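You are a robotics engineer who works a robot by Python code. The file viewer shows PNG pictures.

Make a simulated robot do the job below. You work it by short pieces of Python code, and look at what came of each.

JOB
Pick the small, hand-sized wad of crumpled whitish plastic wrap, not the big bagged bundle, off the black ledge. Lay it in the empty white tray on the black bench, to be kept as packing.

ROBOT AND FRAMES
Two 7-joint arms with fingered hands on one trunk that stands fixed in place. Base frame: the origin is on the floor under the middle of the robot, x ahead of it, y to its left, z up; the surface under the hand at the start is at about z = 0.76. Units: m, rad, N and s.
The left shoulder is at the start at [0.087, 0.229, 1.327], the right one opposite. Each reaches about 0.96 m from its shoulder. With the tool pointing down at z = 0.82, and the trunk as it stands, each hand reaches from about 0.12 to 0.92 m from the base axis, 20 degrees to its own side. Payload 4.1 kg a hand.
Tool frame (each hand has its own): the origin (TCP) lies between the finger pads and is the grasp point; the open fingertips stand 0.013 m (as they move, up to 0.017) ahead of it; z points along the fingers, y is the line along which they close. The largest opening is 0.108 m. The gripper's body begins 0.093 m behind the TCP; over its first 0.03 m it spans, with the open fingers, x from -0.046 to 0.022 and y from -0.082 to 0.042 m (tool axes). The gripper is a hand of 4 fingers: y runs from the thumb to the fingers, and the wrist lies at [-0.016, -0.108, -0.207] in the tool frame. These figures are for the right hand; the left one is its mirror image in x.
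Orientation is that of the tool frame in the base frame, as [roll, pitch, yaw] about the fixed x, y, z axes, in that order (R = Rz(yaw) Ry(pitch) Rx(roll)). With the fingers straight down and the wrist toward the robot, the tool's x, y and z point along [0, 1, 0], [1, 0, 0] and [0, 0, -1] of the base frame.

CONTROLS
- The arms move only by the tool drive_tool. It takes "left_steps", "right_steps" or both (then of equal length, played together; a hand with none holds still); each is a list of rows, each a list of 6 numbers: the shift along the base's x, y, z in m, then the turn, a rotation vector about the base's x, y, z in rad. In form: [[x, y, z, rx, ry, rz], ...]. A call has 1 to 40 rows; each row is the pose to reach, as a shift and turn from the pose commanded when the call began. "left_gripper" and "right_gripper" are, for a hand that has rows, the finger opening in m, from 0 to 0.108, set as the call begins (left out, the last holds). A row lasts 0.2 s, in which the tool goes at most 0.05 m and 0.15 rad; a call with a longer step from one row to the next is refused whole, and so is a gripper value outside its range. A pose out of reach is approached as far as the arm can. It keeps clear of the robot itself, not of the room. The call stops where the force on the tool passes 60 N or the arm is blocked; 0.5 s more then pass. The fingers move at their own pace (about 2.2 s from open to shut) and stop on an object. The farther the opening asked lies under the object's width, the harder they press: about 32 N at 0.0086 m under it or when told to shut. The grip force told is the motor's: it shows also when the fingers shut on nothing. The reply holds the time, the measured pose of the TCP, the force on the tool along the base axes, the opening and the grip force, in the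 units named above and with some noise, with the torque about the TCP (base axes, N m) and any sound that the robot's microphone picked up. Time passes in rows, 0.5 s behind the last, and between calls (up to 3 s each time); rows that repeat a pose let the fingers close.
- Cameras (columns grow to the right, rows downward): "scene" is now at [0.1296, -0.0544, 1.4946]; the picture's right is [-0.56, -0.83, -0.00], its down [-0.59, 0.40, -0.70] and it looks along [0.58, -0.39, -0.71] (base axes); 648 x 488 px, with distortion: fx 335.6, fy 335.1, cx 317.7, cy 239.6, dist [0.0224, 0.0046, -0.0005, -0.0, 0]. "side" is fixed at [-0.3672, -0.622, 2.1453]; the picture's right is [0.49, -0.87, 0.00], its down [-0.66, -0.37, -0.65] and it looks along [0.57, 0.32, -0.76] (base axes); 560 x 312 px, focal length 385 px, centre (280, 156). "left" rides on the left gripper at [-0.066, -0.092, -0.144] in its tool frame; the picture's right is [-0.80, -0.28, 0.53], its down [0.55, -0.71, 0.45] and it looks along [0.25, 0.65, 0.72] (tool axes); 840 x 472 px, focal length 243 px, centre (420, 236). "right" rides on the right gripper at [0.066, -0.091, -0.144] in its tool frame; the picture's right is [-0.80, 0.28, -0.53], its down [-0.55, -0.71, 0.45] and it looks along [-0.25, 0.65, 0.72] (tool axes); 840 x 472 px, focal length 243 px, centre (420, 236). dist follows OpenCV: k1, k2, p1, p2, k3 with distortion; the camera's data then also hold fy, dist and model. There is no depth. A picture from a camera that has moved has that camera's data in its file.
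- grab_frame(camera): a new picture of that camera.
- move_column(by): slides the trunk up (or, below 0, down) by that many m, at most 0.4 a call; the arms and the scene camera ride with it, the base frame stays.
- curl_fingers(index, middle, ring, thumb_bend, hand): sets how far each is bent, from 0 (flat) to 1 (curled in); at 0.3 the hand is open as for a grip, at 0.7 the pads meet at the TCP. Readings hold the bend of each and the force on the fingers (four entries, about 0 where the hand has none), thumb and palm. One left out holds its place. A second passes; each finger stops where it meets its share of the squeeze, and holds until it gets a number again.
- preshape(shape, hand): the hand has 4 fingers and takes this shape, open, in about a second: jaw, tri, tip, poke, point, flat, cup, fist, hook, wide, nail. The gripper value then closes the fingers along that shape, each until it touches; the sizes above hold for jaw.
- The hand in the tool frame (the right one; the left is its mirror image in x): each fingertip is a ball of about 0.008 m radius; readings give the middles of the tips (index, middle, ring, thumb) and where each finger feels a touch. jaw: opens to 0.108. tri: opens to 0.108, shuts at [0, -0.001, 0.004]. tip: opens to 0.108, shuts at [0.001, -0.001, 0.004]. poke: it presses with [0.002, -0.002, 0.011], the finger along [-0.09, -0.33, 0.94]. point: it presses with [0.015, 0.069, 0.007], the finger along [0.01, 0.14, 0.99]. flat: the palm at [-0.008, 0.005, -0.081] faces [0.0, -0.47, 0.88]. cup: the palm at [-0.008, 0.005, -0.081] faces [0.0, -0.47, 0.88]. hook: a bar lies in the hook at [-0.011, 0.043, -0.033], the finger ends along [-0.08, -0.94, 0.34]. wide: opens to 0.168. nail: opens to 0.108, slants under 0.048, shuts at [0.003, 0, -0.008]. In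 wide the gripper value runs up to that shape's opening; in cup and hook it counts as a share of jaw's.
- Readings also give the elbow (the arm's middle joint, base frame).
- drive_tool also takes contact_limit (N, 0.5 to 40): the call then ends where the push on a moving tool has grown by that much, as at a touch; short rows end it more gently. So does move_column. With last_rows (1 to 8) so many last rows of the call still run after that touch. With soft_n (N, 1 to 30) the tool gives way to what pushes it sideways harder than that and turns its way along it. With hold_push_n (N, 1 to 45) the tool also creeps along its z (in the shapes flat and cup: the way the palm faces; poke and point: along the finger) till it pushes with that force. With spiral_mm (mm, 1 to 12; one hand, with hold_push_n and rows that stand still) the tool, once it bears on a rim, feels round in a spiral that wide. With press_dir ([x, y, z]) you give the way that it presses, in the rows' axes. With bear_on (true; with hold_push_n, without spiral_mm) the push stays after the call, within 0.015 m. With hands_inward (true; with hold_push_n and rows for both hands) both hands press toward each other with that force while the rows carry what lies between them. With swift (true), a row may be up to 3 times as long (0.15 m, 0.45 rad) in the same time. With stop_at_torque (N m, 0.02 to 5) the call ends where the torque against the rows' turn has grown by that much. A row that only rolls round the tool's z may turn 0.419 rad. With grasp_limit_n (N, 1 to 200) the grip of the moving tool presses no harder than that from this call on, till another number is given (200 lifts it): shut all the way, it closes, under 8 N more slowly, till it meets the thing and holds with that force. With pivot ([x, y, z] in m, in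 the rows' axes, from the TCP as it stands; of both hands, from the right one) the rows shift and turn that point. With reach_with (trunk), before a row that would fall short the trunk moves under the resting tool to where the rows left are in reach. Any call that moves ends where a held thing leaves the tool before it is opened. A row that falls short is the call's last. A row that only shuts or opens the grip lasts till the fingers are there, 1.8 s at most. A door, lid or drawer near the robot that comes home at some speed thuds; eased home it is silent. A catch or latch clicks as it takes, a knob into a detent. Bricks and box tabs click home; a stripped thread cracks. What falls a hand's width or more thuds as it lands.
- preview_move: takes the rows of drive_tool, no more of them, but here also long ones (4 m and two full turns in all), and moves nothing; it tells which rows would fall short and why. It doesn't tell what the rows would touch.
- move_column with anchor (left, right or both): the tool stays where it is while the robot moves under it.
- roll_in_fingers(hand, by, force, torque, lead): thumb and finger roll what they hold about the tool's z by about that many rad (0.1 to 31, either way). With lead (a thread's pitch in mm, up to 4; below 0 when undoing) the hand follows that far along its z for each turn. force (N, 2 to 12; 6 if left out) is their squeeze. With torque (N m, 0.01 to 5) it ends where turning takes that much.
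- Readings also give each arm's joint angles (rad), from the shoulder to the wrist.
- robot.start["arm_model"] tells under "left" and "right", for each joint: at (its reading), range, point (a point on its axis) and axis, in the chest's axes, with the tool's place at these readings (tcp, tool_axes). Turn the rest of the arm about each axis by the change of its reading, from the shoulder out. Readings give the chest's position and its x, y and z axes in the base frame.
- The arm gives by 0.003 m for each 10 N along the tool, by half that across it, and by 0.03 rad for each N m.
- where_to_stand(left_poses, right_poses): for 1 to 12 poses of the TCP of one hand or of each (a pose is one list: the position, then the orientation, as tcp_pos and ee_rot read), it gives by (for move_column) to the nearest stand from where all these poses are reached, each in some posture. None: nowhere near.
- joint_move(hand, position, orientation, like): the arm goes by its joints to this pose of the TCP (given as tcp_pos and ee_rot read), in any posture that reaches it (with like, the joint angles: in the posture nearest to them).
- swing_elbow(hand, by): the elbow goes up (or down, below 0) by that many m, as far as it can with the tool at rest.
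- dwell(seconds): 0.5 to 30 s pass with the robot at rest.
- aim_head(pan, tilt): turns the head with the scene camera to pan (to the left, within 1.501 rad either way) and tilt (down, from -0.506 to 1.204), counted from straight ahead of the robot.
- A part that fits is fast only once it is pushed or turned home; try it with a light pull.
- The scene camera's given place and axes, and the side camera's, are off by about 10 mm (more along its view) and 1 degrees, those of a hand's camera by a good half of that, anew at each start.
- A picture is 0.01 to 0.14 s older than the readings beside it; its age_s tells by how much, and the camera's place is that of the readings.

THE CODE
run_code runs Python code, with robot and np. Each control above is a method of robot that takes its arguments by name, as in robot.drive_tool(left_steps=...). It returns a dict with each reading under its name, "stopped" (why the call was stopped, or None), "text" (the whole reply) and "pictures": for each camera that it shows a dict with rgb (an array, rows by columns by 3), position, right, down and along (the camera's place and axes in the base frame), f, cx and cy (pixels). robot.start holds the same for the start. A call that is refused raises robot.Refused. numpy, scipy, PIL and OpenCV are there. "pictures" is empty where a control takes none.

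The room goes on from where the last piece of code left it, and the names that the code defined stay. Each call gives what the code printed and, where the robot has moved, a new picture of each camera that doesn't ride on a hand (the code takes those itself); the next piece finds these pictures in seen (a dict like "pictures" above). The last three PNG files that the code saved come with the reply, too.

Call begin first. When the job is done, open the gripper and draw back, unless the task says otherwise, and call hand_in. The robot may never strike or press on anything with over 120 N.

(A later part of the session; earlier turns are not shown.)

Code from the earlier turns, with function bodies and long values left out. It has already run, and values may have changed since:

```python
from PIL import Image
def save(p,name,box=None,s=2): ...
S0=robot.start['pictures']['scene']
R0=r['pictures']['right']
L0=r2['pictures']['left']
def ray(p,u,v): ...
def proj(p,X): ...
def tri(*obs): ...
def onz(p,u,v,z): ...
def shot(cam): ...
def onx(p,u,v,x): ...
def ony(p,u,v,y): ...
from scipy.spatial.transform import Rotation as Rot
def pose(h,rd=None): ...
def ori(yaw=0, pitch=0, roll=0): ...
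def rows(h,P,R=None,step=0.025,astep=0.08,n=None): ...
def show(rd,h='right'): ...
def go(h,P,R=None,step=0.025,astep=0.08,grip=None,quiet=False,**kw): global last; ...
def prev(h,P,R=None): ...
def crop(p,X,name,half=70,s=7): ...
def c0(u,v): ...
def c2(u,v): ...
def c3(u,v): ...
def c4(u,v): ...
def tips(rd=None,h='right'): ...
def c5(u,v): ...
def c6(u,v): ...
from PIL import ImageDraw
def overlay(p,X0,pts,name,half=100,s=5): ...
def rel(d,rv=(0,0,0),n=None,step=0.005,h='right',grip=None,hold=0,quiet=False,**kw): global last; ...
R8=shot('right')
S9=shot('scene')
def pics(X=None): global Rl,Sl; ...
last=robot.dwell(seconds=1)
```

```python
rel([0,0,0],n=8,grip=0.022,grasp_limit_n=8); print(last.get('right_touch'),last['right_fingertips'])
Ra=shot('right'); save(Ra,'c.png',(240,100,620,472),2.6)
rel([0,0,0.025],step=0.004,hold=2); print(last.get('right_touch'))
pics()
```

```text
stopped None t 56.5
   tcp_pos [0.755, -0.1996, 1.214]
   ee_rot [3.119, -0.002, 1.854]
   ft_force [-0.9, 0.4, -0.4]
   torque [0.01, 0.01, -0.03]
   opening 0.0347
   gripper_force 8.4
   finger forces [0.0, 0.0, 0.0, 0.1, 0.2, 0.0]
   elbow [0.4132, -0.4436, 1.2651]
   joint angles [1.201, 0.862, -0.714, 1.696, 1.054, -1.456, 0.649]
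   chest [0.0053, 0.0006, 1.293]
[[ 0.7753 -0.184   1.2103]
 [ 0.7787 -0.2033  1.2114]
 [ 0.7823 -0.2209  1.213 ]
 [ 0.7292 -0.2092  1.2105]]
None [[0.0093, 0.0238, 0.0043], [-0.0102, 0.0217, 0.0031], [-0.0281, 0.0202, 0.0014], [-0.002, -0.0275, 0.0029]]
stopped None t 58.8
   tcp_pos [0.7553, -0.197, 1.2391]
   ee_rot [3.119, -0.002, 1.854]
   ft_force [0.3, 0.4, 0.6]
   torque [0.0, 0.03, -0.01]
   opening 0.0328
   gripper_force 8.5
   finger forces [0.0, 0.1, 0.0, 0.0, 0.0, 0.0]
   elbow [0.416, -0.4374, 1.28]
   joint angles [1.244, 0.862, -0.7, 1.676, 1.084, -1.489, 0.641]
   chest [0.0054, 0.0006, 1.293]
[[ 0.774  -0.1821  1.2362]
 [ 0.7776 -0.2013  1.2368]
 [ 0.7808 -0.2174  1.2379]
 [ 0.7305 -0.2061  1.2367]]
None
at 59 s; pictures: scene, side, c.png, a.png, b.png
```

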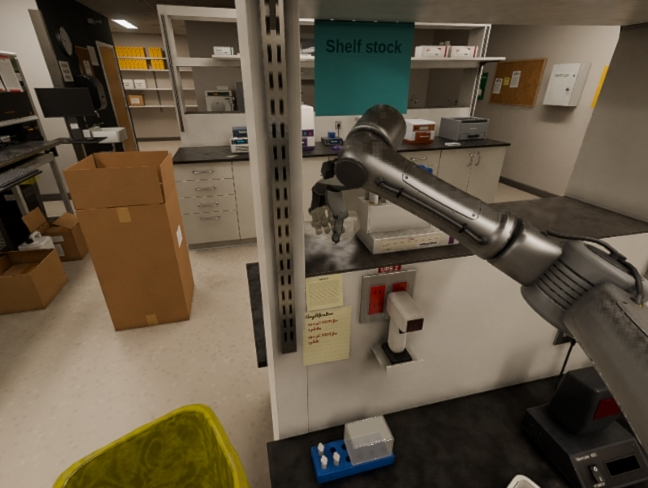

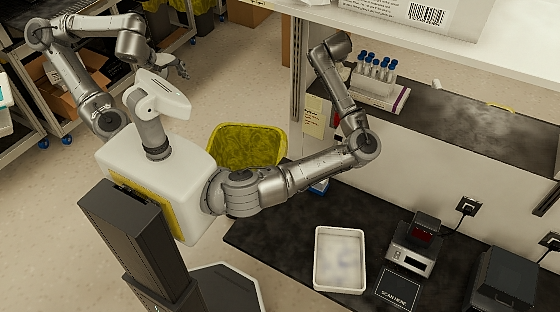

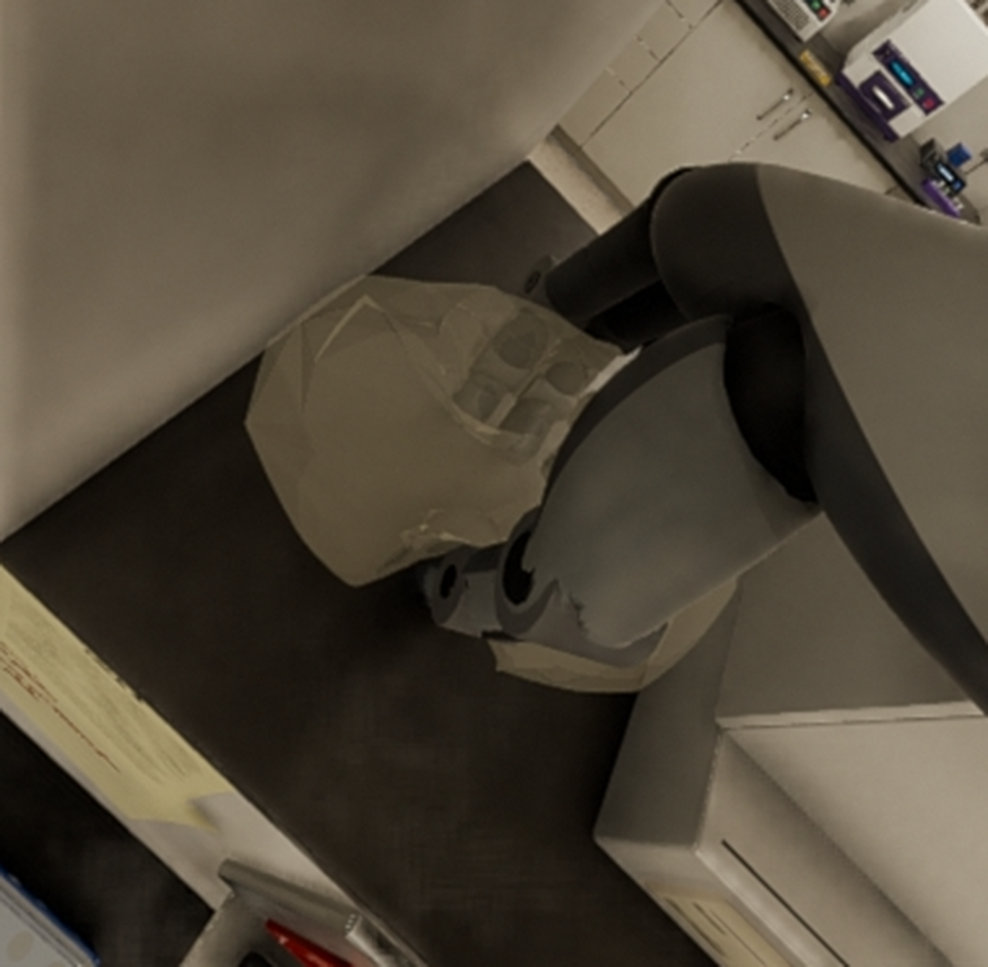

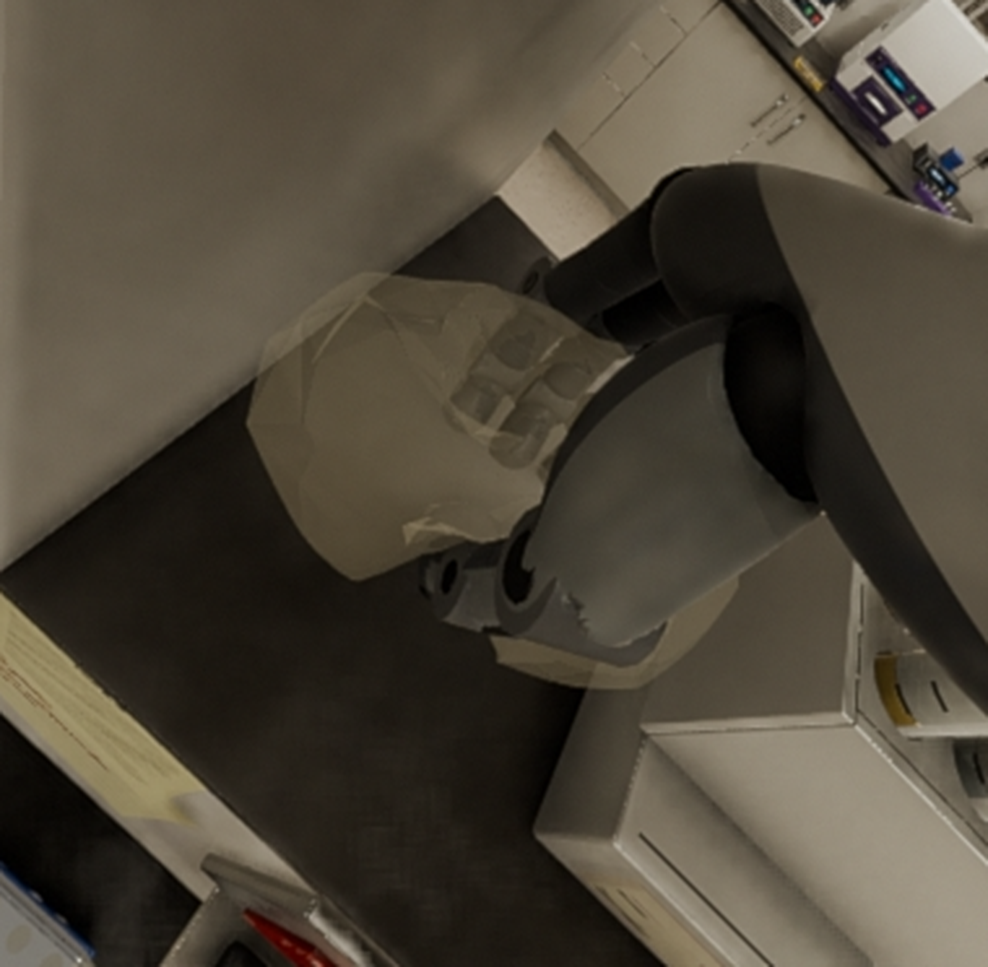

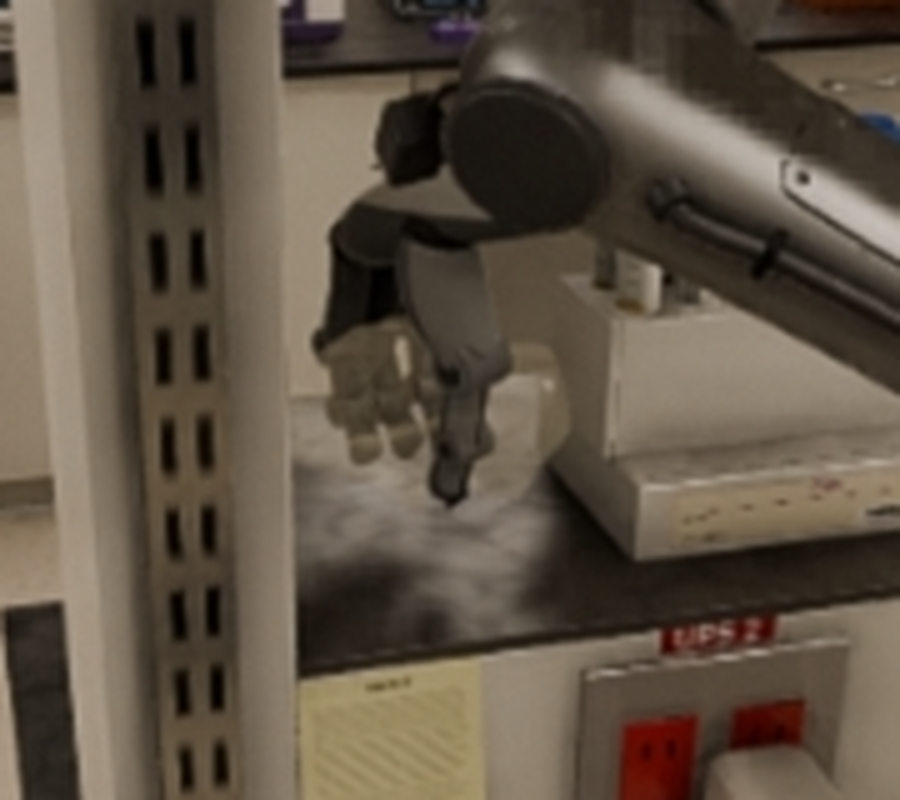

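```python
rel([0,-0.004,0.015],step=0.005,quiet=True); print(last['stopped'])
rel([-0.16,-0.004,0.005],step=0.008,contact_limit=5)
pics()
robot.aim_head(pan=-1.0,tilt=1.0); S10=shot('scene'); save(S10,'c.png',s=2)
```

```text
None
stopped None t 67.0
   tcp_pos [0.5972, -0.2059, 1.2598]
   ee_rot [3.118, -0.002, 1.853]
   ft_force [-0.3, 0.0, 0.3]
   torque [-0.02, 0.02, 0.01]
   opening 0.0328
   gripper_force 7.8
   finger forces [0.1, 0.1, 0.0, 0.1, 0.1, 0.0]
   elbow [0.3576, -0.5125, 1.2832]
   joint angles [1.107, 1.079, -0.529, 2.238, 1.225, -1.663, 0.944]
   chest [0.0045, 0.0003, 1.293]
[[ 0.616  -0.191   1.2569]
 [ 0.6195 -0.2103  1.2576]
 [ 0.6227 -0.2263  1.2586]
 [ 0.5732 -0.215   1.2565]]
at 68 s; pictures: scene, side, a.png, b.png, c.png
```

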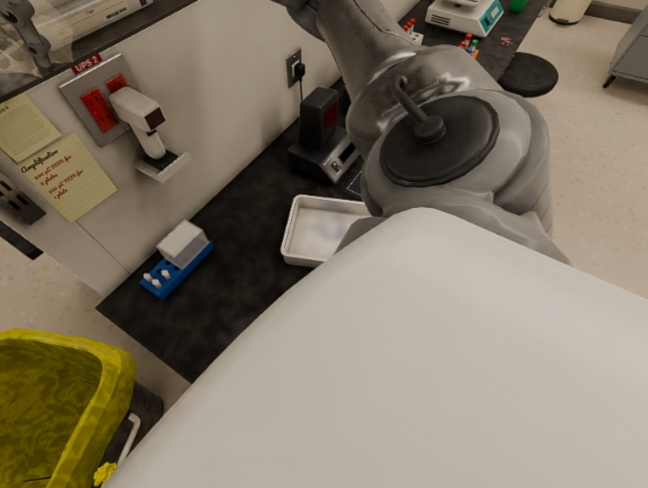

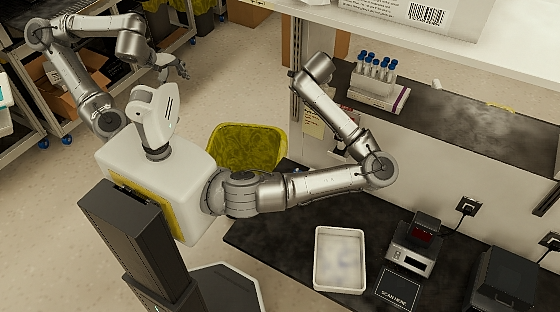

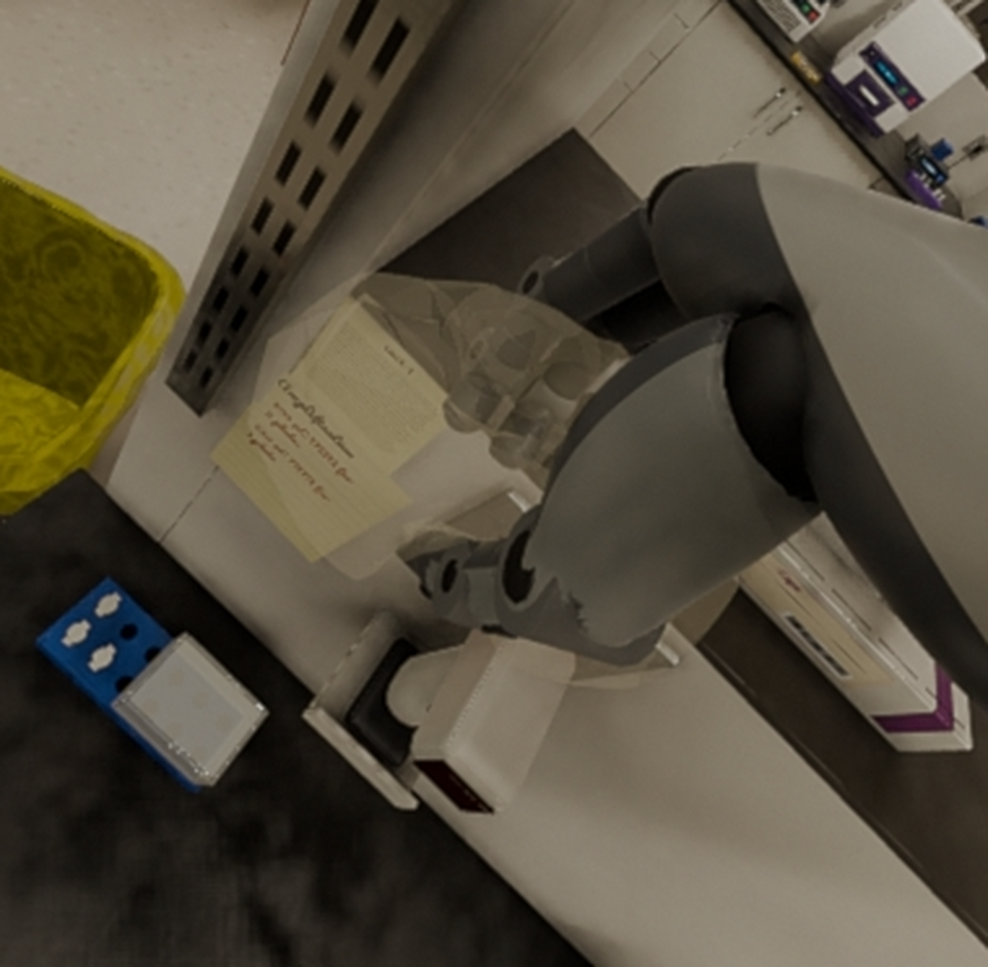

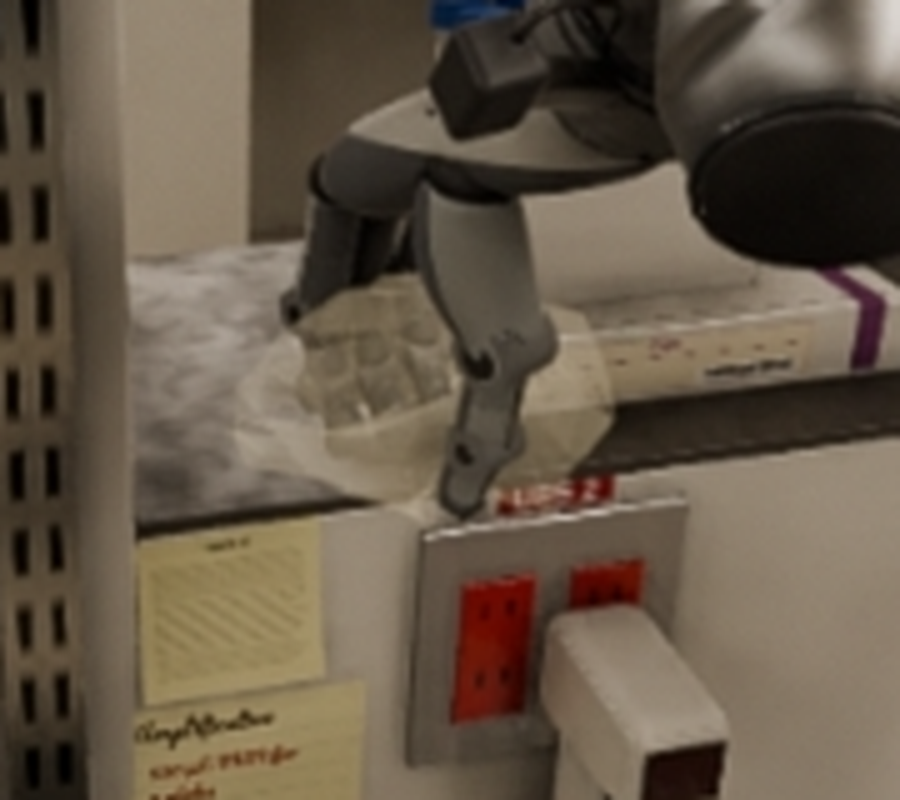

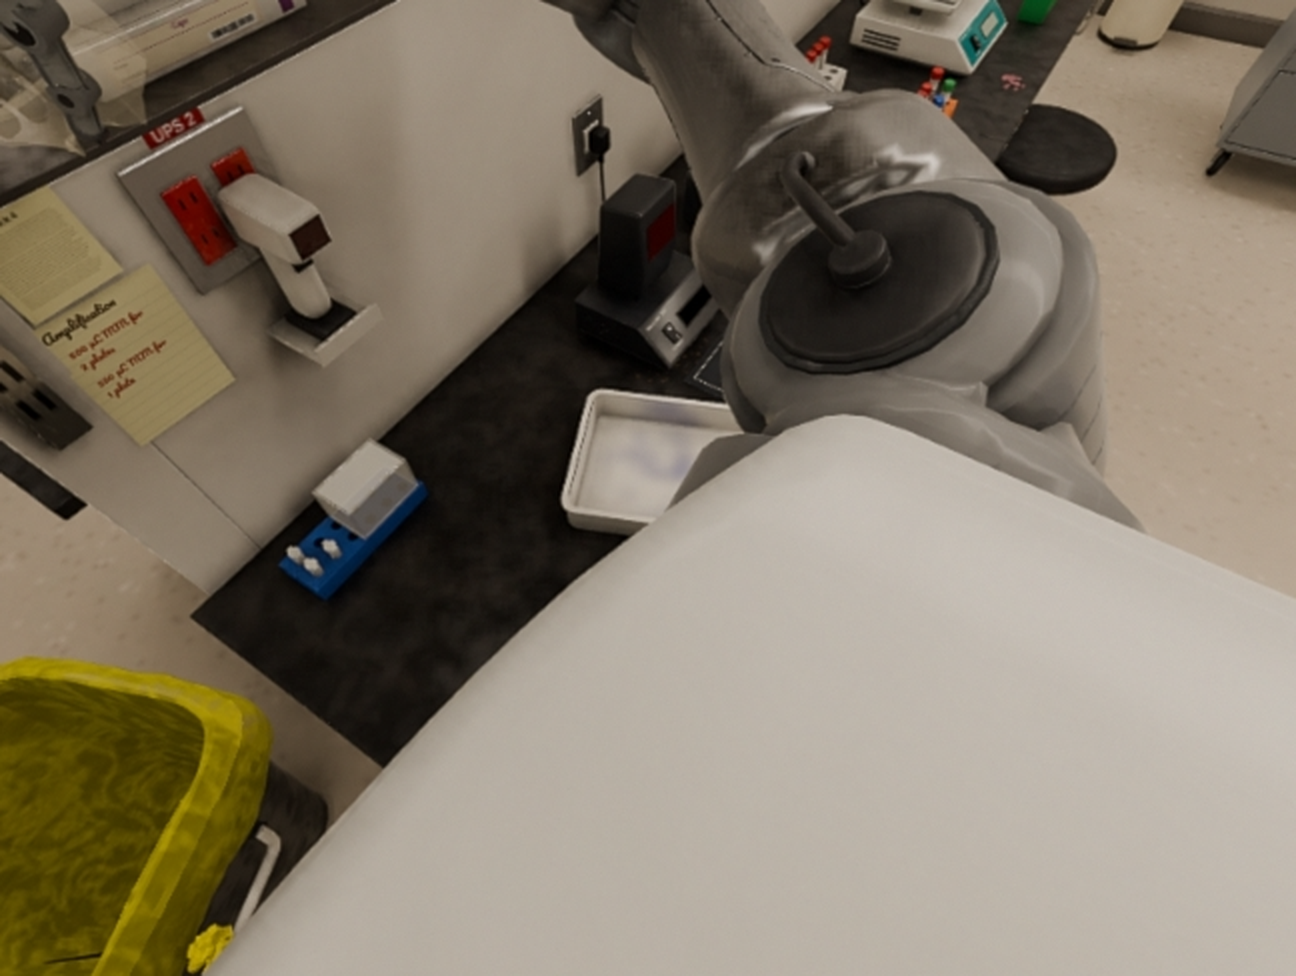

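```python
D1=shot('side'); save(D1,'a.png',(290,205,400,312),9)
for z in (0.80,0.81):
    print(z,'S0',[onz(S0,u/2,v/2,z) for u,v in [(794,560),(727,668),(997,652)]])
    print('  R0',[onz(R0,u/1.5,v/1.5,z) for u,v in [(438,557),(282,564)]])
    print('  L0',[onz(L0,u/1.5,v/1.5,z) for u,v in [(1056,338),(988,430)]])
    print('  side',[onz(D1,u,v,z) for u,v in [(364,229),(315,225),(366,291),(312,287)]])
print('side bench corner',onz(D1,200+296/3.5,550/3.5,0.76))
```

```text
0.8 S0 [array([ 0.4554, -0.5235,  0.8   ]), array([ 0.3855, -0.3536,  0.8   ]), array([ 0.2283, -0.6233,  0.8   ])]
  R0 [array([ 0.4594, -0.5173,  0.8   ]), array([ 0.3829, -0.3414,  0.8   ])]
  L0 [array([ 0.4541, -0.5233,  0.8   ]), array([ 0.3782, -0.3493,  0.8   ])]
  side [array([ 0.4703, -0.5307,  0.8   ]), array([ 0.3909, -0.3537,  0.8   ]), array([ 0.2397, -0.6286,  0.8   ]), array([ 0.1584, -0.4557,  0.8   ])]
0.81 S0 [array([ 0.4507, -0.5168,  0.81  ]), array([ 0.3818, -0.3493,  0.81  ]), array([ 0.2269, -0.6151,  0.81  ])]
  R0 [array([ 0.4585, -0.5163,  0.81  ]), array([ 0.3831, -0.3428,  0.81  ])]
  L0 [array([ 0.4515, -0.518 ,  0.81  ]), array([ 0.3765, -0.3461,  0.81  ])]
  side [array([ 0.464 , -0.5314,  0.81  ]), array([ 0.3853, -0.3557,  0.81  ]), array([ 0.2352, -0.6286,  0.81  ]), array([ 0.1545, -0.457 ,  0.81  ])]
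side bench corner [ 0.6725 -0.0586  0.76  ]
at 68 s; pictures: a.png
```

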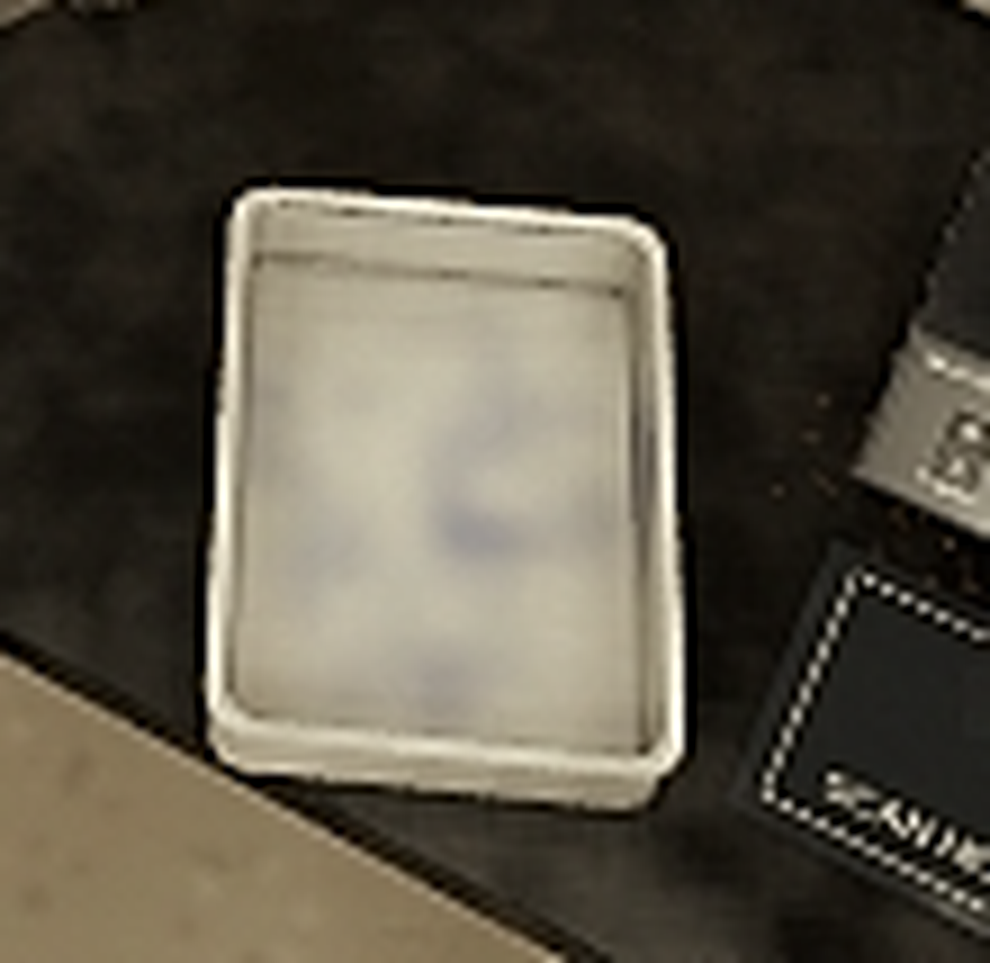

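```python
def path(h,wps,step=0.02,astep=0.06):
    p0,R0_=pose(h); out=[]; pa,Ra_=p0,R0_
    for P,R in wps:
        P=np.array(P); rv=(R*Ra_.inv()).as_rotvec()
        n=max(1,int(np.ceil(max(np.linalg.norm(P-pa)/step,np.linalg.norm(rv)/astep))))
        for i in range(n):
            t=(i+1)/n; Ri=Rot.from_rotvec(rv*t)*Ra_
            out.append(list(map(float,np.r_[pa+(P-pa)*t-p0,(Ri*R0_.inv()).as_rotvec()])))
        pa,Ra_=P,R
    return out
wps=[([0.55,-0.30,1.26],ori(18,0)),([0.47,-0.44,1.22],ori(20,0)),([0.40,-0.48,1.05],ori(24,0)),([0.31,-0.483,0.90],ori(24,0)),([0.306,-0.483,0.78],ori(24,0))]
rw=path('right',wps,0.03); print(len(rw)); print(robot.preview_move(right_steps=rw)['text'])
```

```text
28
every row is in reach
right fingertips at the last pose, as now bent (base frame): [[0.32, -0.466, 0.775], [0.326, -0.484, 0.776], [0.332, -0.5, 0.778], [0.281, -0.495, 0.776]]
at 68 s; pictures: scene, side
```

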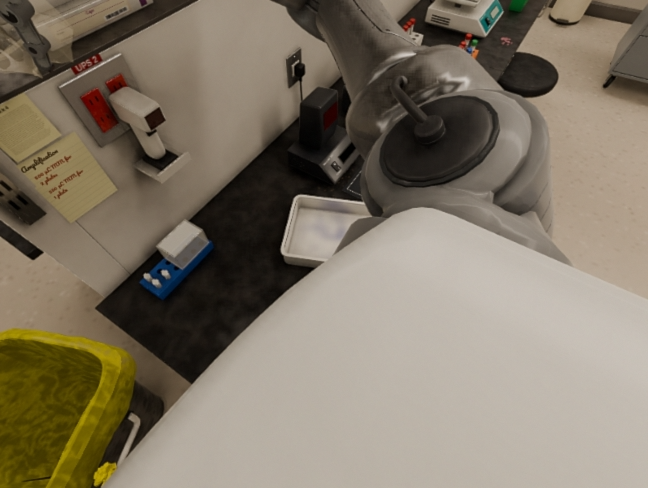

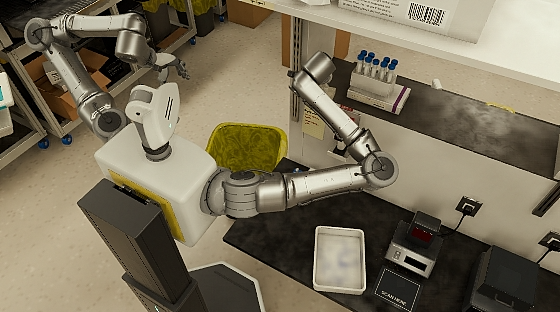

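```python
last=robot.aim_head(pan=-0.6,tilt=0.85)
last=robot.drive_tool(right_steps=path('right',wps[:3],0.015)); show(last)
Rl=shot('right'); save(Rl,'a.png',s=1.5)
```

```text
stopped None t 77.0
   tcp_pos [0.3975, -0.4812, 1.0486]
   ee_rot [3.141, 0.003, 1.988]
   ft_force [-0.2, -0.3, 0.2]
   torque [0.01, -0.03, 0.05]
   opening 0.0328
   gripper_force 8.0
   finger forces [0.0, 0.1, 0.0, 0.0, 0.0, 0.0]
   elbow [-0.0104, -0.5753, 1.1212]
   joint angles [-0.368, 1.038, 0.559, 2.393, 1.328, -1.37, 0.007]
   chest [0.0036, -0.0012, 1.2899]
at 77 s; pictures: scene, side, a.png
```

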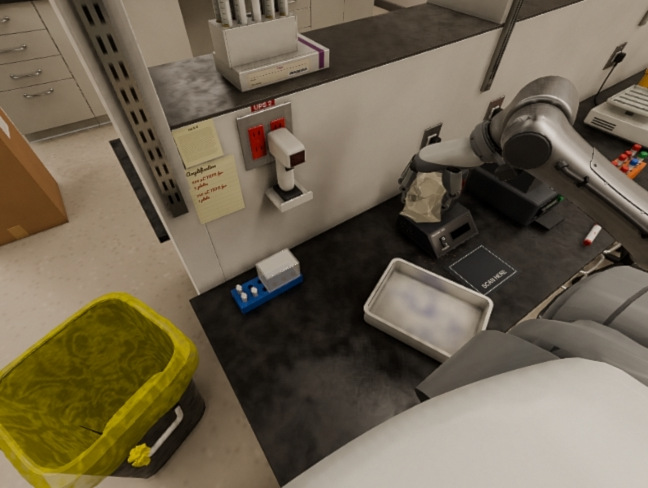

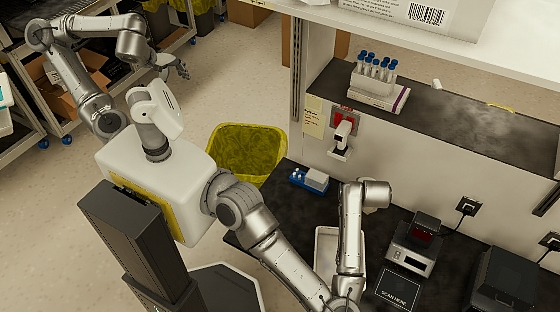

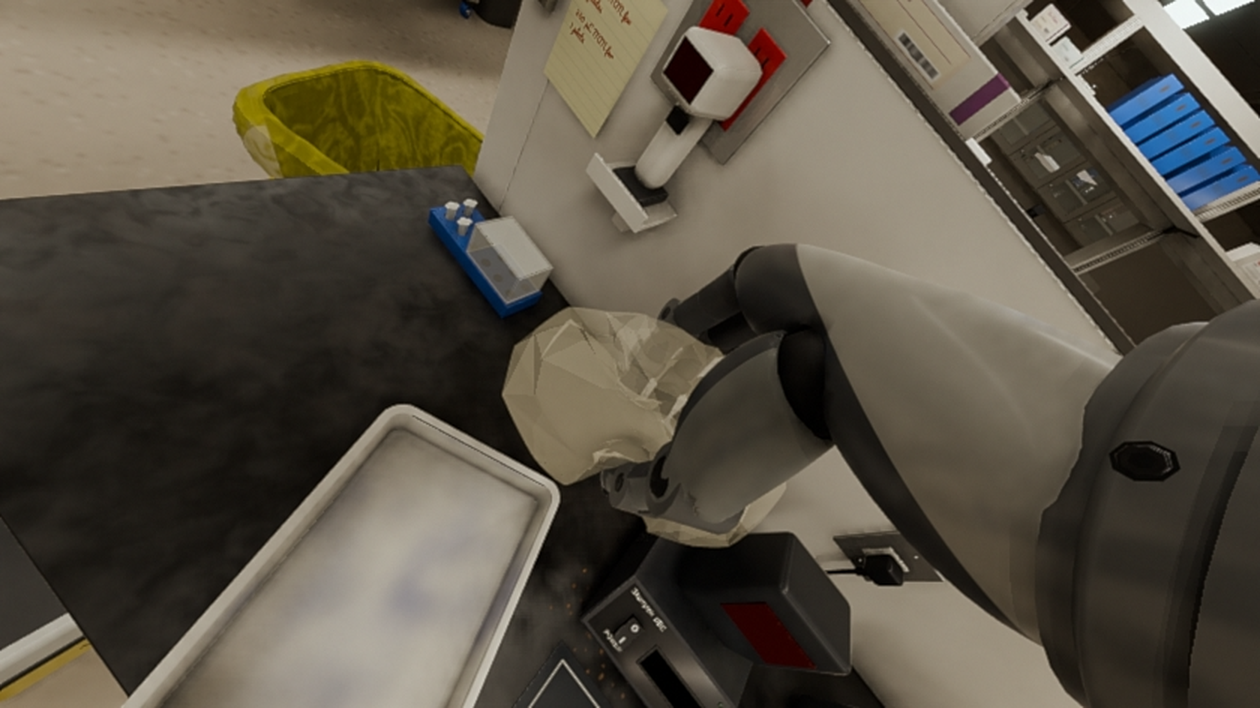

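```python
print([onz(Rl,u/1.5,v/1.5,0.805) for u,v in [(397,400),(564,486)]])
go('right',[0.306,-0.483,0.87],ori(24,0),step=0.015)
Rl=shot('right'); save(Rl,'a.png',s=1.5)
im=Image.open('a.png'); d=ImageDraw.Draw(im)
C=[(0.453,-0.519),(0.381,-0.348),(0.155,-0.447),(0.227,-0.618)]
for c in C[:2]+[(0.268,-0.3975)]:
    u,v=proj(Rl,[*c,0.807])*1.5; d.ellipse([u-4,v-4,u+4,v+4],outline='red')
im.save('a.png')
Sl=shot('scene'); save(Sl,'b.png',(330,190,570,400),4)
```

```text
[array([ 0.3833, -0.3444,  0.805 ]), array([ 0.4629, -0.5139,  0.805 ])]
stopped None t 81.1
   tcp_pos [0.3056, -0.4829, 0.8698]
   ee_rot [3.141, 0.001, 1.988]
   ft_force [0.9, 0.0, -0.2]
   torque [-0.01, -0.01, -0.01]
   opening 0.0328
   gripper_force 7.7
   finger forces [0.0, 0.0, 0.0, 0.0, 0.0, 0.0]
   elbow [-0.1248, -0.4728, 1.0533]
   joint angles [-0.627, 0.686, 0.374, 2.314, 1.065, -1.14, -0.382]
   chest [0.0023, -0.0007, 1.2927]
at 81 s; pictures: scene, side, a.png, b.png
```

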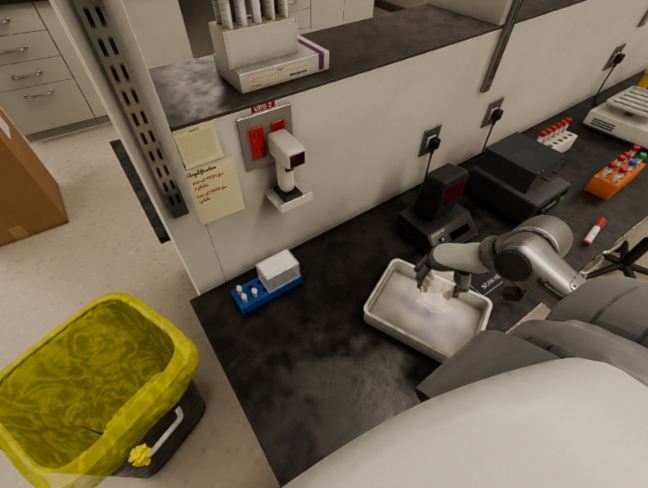

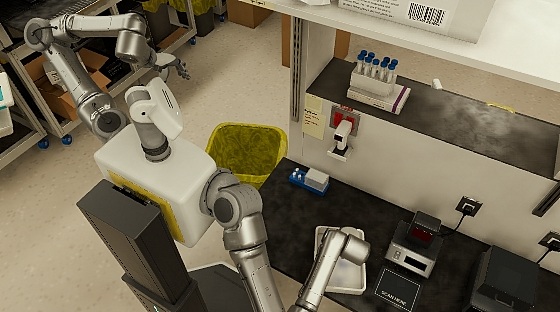

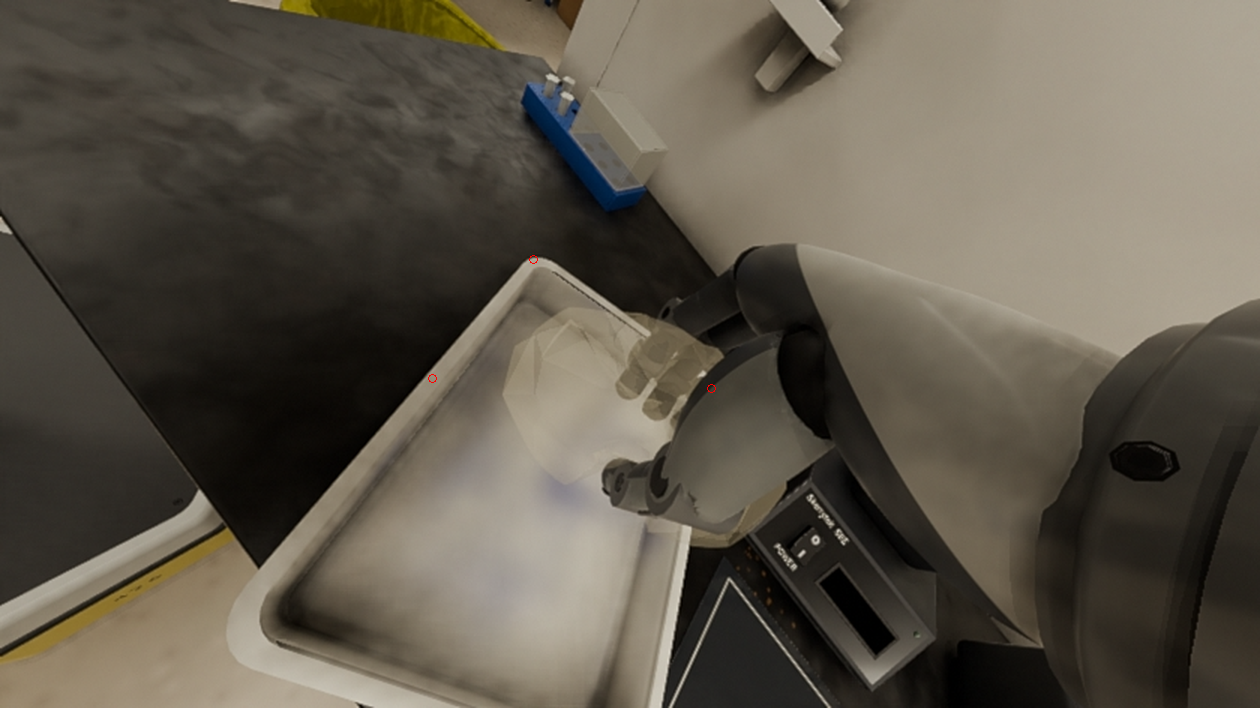

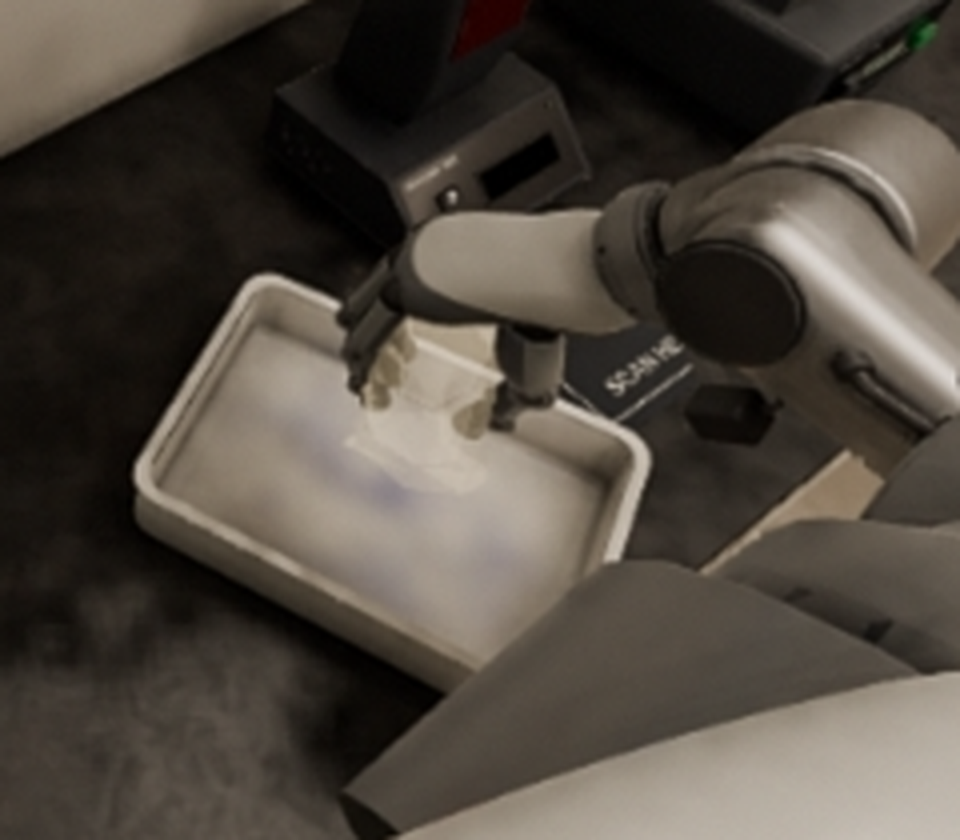

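```python
print([onz(Rl,u/1.5,v/1.5,0.805) for u,v in [(536,254),(215,655),(690,540),(665,700)]])
rel([0,0,-0.065],step=0.008,contact_limit=3,quiet=True); print(last['stopped'],last['right_tcp_pos'])
rel([0,0,-0.035],step=0.002,contact_limit=2.5); print(last.get('right_touch'))
Rl=shot('right'); save(Rl,'a.png',s=1.5)
Sl=shot('scene'); save(Sl,'b.png',(330,190,570,400),4)
```

```text
[array([ 0.388 , -0.3431,  0.805 ]), array([ 0.1577, -0.4505,  0.805 ]), array([ 0.3382, -0.5765,  0.805 ]), array([ 0.2643, -0.6103,  0.805 ])]
None [0.3055, -0.4825, 0.8062]
stopped stopped in row 17 (right hand): the force on the tool changed by as much as was asked; the commanded pose now lies on the row's line, as far along as the tool got t 88.0
   tcp_pos [0.3061, -0.4817, 0.7775]
   ee_rot [3.142, 0.002, 1.986]
   ft_force [0.2, -0.7, 0.1]
   torque [-0.01, 0.02, 0.02]
   opening 0.0328
   gripper_force 8.4
   finger forces [0.1, 0.1, 0.0, 0.1, 0.0, 0.0]
   elbow [-0.1156, -0.4465, 1.024]
   joint angles [-0.579, 0.595, 0.232, 2.114, 0.983, -1.011, -0.538]
   chest [0.0023, -0.0007, 1.2926]
[[ 0.3227 -0.4645  0.7741]
 [ 0.3287 -0.4831  0.7748]
 [ 0.3341 -0.4986  0.7759]
 [ 0.2829 -0.4936  0.7752]]
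None
at 88 s; pictures: scene, side, a.png, b.png
```

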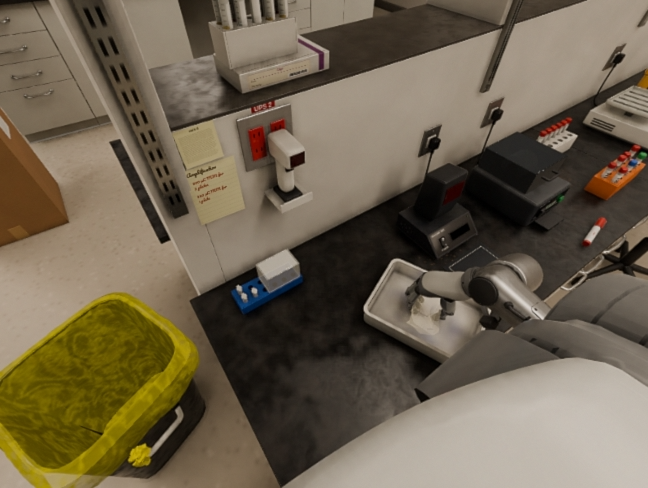

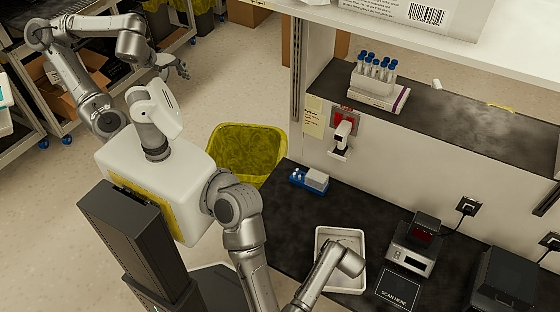

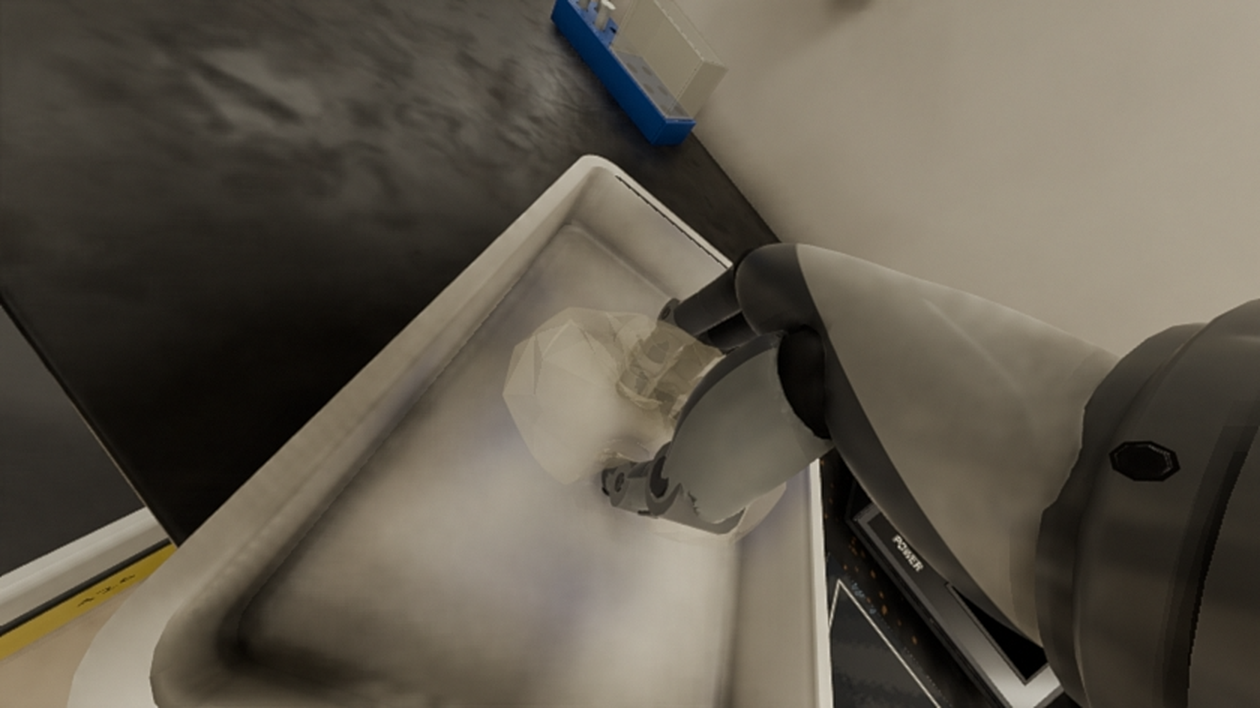

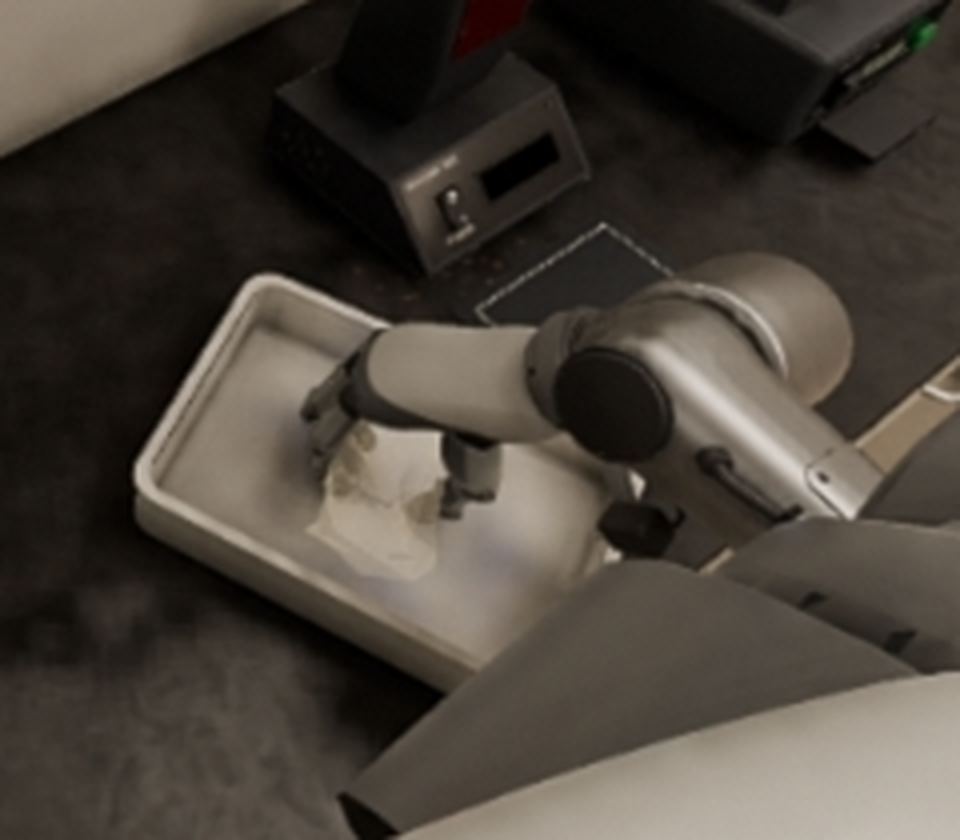

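```python
rel([0,0,0.002],quiet=True)
for g in (0.06,0.09,0.12,0.148):
    rel([0,0,0],n=4,grip=g,quiet=True); print(g,last['stopped'],last['right_opening'],last['right_finger forces'],last['right_ft_force'])
Rl=shot('right'); save(Rl,'a.png',s=1.5)
Sl=shot('scene'); save(Sl,'b.png',(330,190,570,400),4)
```

```text
0.06 None 0.0618 [0.0, 0.0, 0.0, 0.0, 0.1, 0.0] [0.0, 0.6, 0.6]
0.09 None 0.0865 [0.0, 0.0, 0.0, 0.1, 0.0, 0.0] [-0.5, 0.0, 1.0]
0.12 None 0.1201 [0.0, 0.0, 0.0, 0.1, 0.0, 0.0] [-0.1, 0.6, -0.3]
0.148 None 0.1421 [0.0, 0.0, 0.0, 0.0, 0.0, 0.1] [1.1, 0.0, 0.2]
at 100 s; pictures: scene, side, a.png, b.png
```

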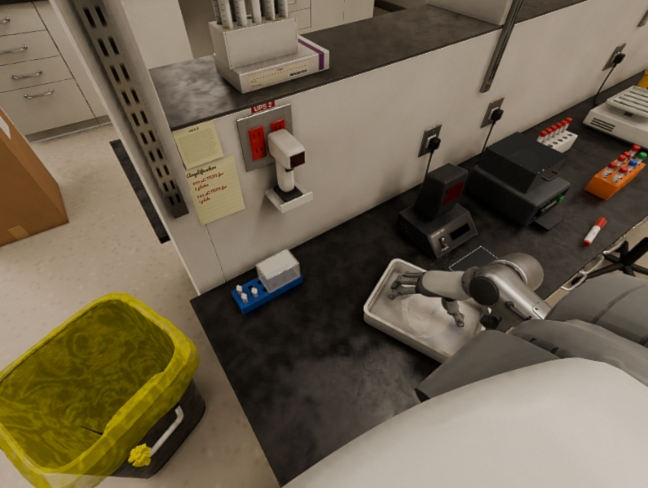

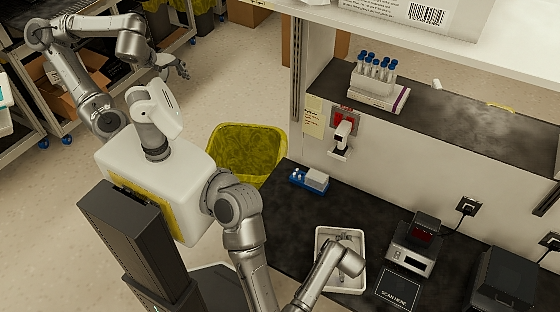

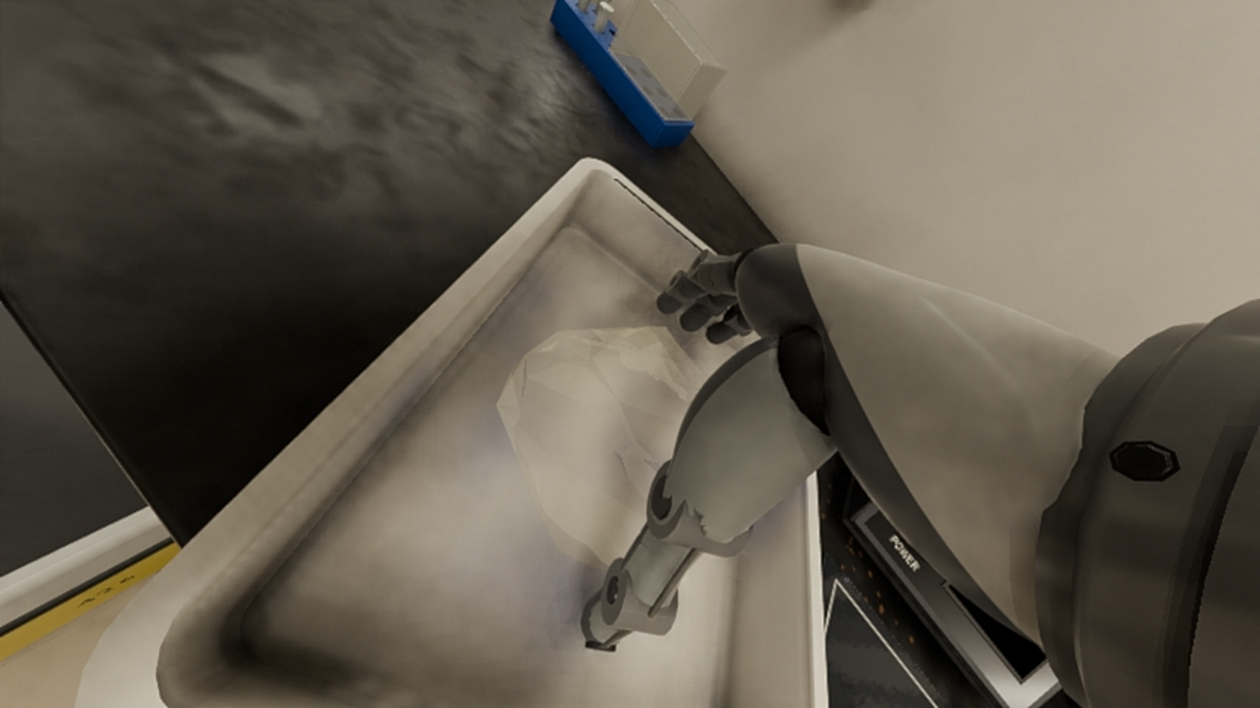

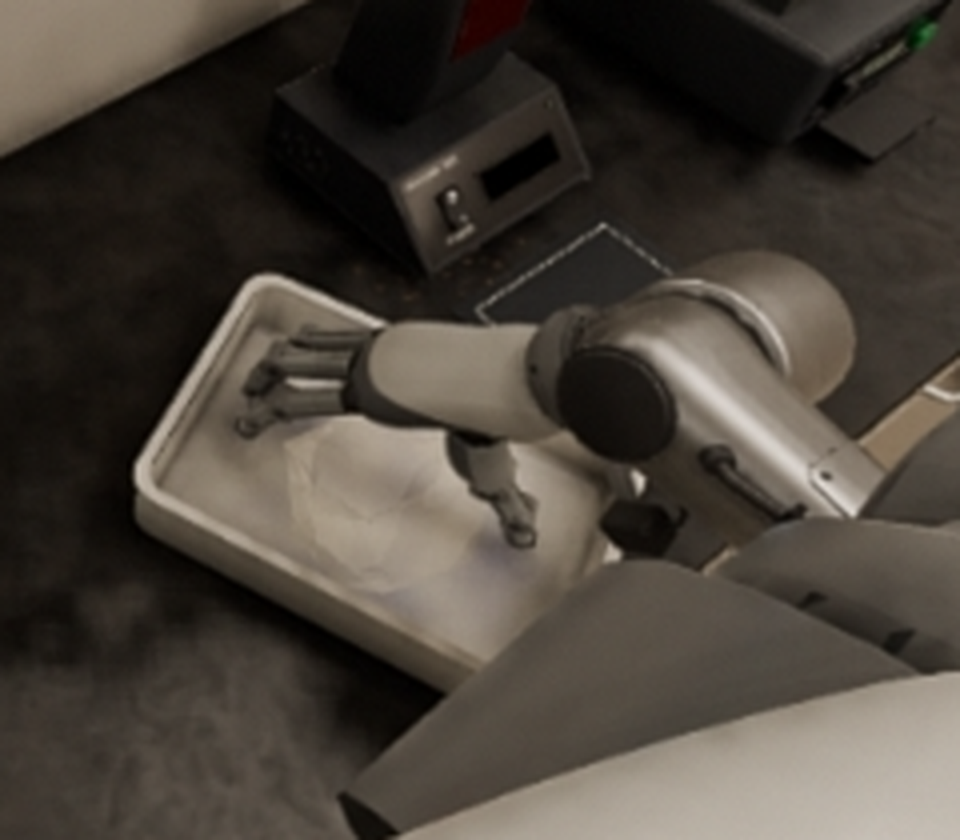

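```python
rel([0,0,0.11],step=0.01,quiet=True); print(last['stopped'],last['right_tcp_pos'])
Rl=shot('right'); save(Rl,'a.png',s=1.5)
go('right',[0.38,-0.56,1.10],ori(20,0),step=0.02)
last=robot.dwell(seconds=2)
robot.aim_head(pan=-0.597,tilt=0.792)
Sf=shot('scene'); save(Sf,'b.png',s=2)
save(Sf,'c.png',(340,250,520,410),5)
```

```text
None [0.3056, -0.4823, 0.8888]
stopped None t 105.5
   tcp_pos [0.3811, -0.5608, 1.1004]
   ee_rot [-3.14, -0.001, 1.923]
   ft_force [-1.1, -0.5, 0.3]
   torque [0.01, 0.0, 0.0]
   opening 0.1421
   gripper_force 0.0
   finger forces [0.0, 0.0, 0.1, 0.1, 0.0, 0.0]
   elbow [-0.0282, -0.5887, 1.1628]
   joint angles [-0.466, 1.124, 0.798, 2.231, 1.52, -1.4, -0.103]
   chest [0.002, -0.0014, 1.2935]
at 108 s; pictures: scene, side, a.png, b.png, c.png
```

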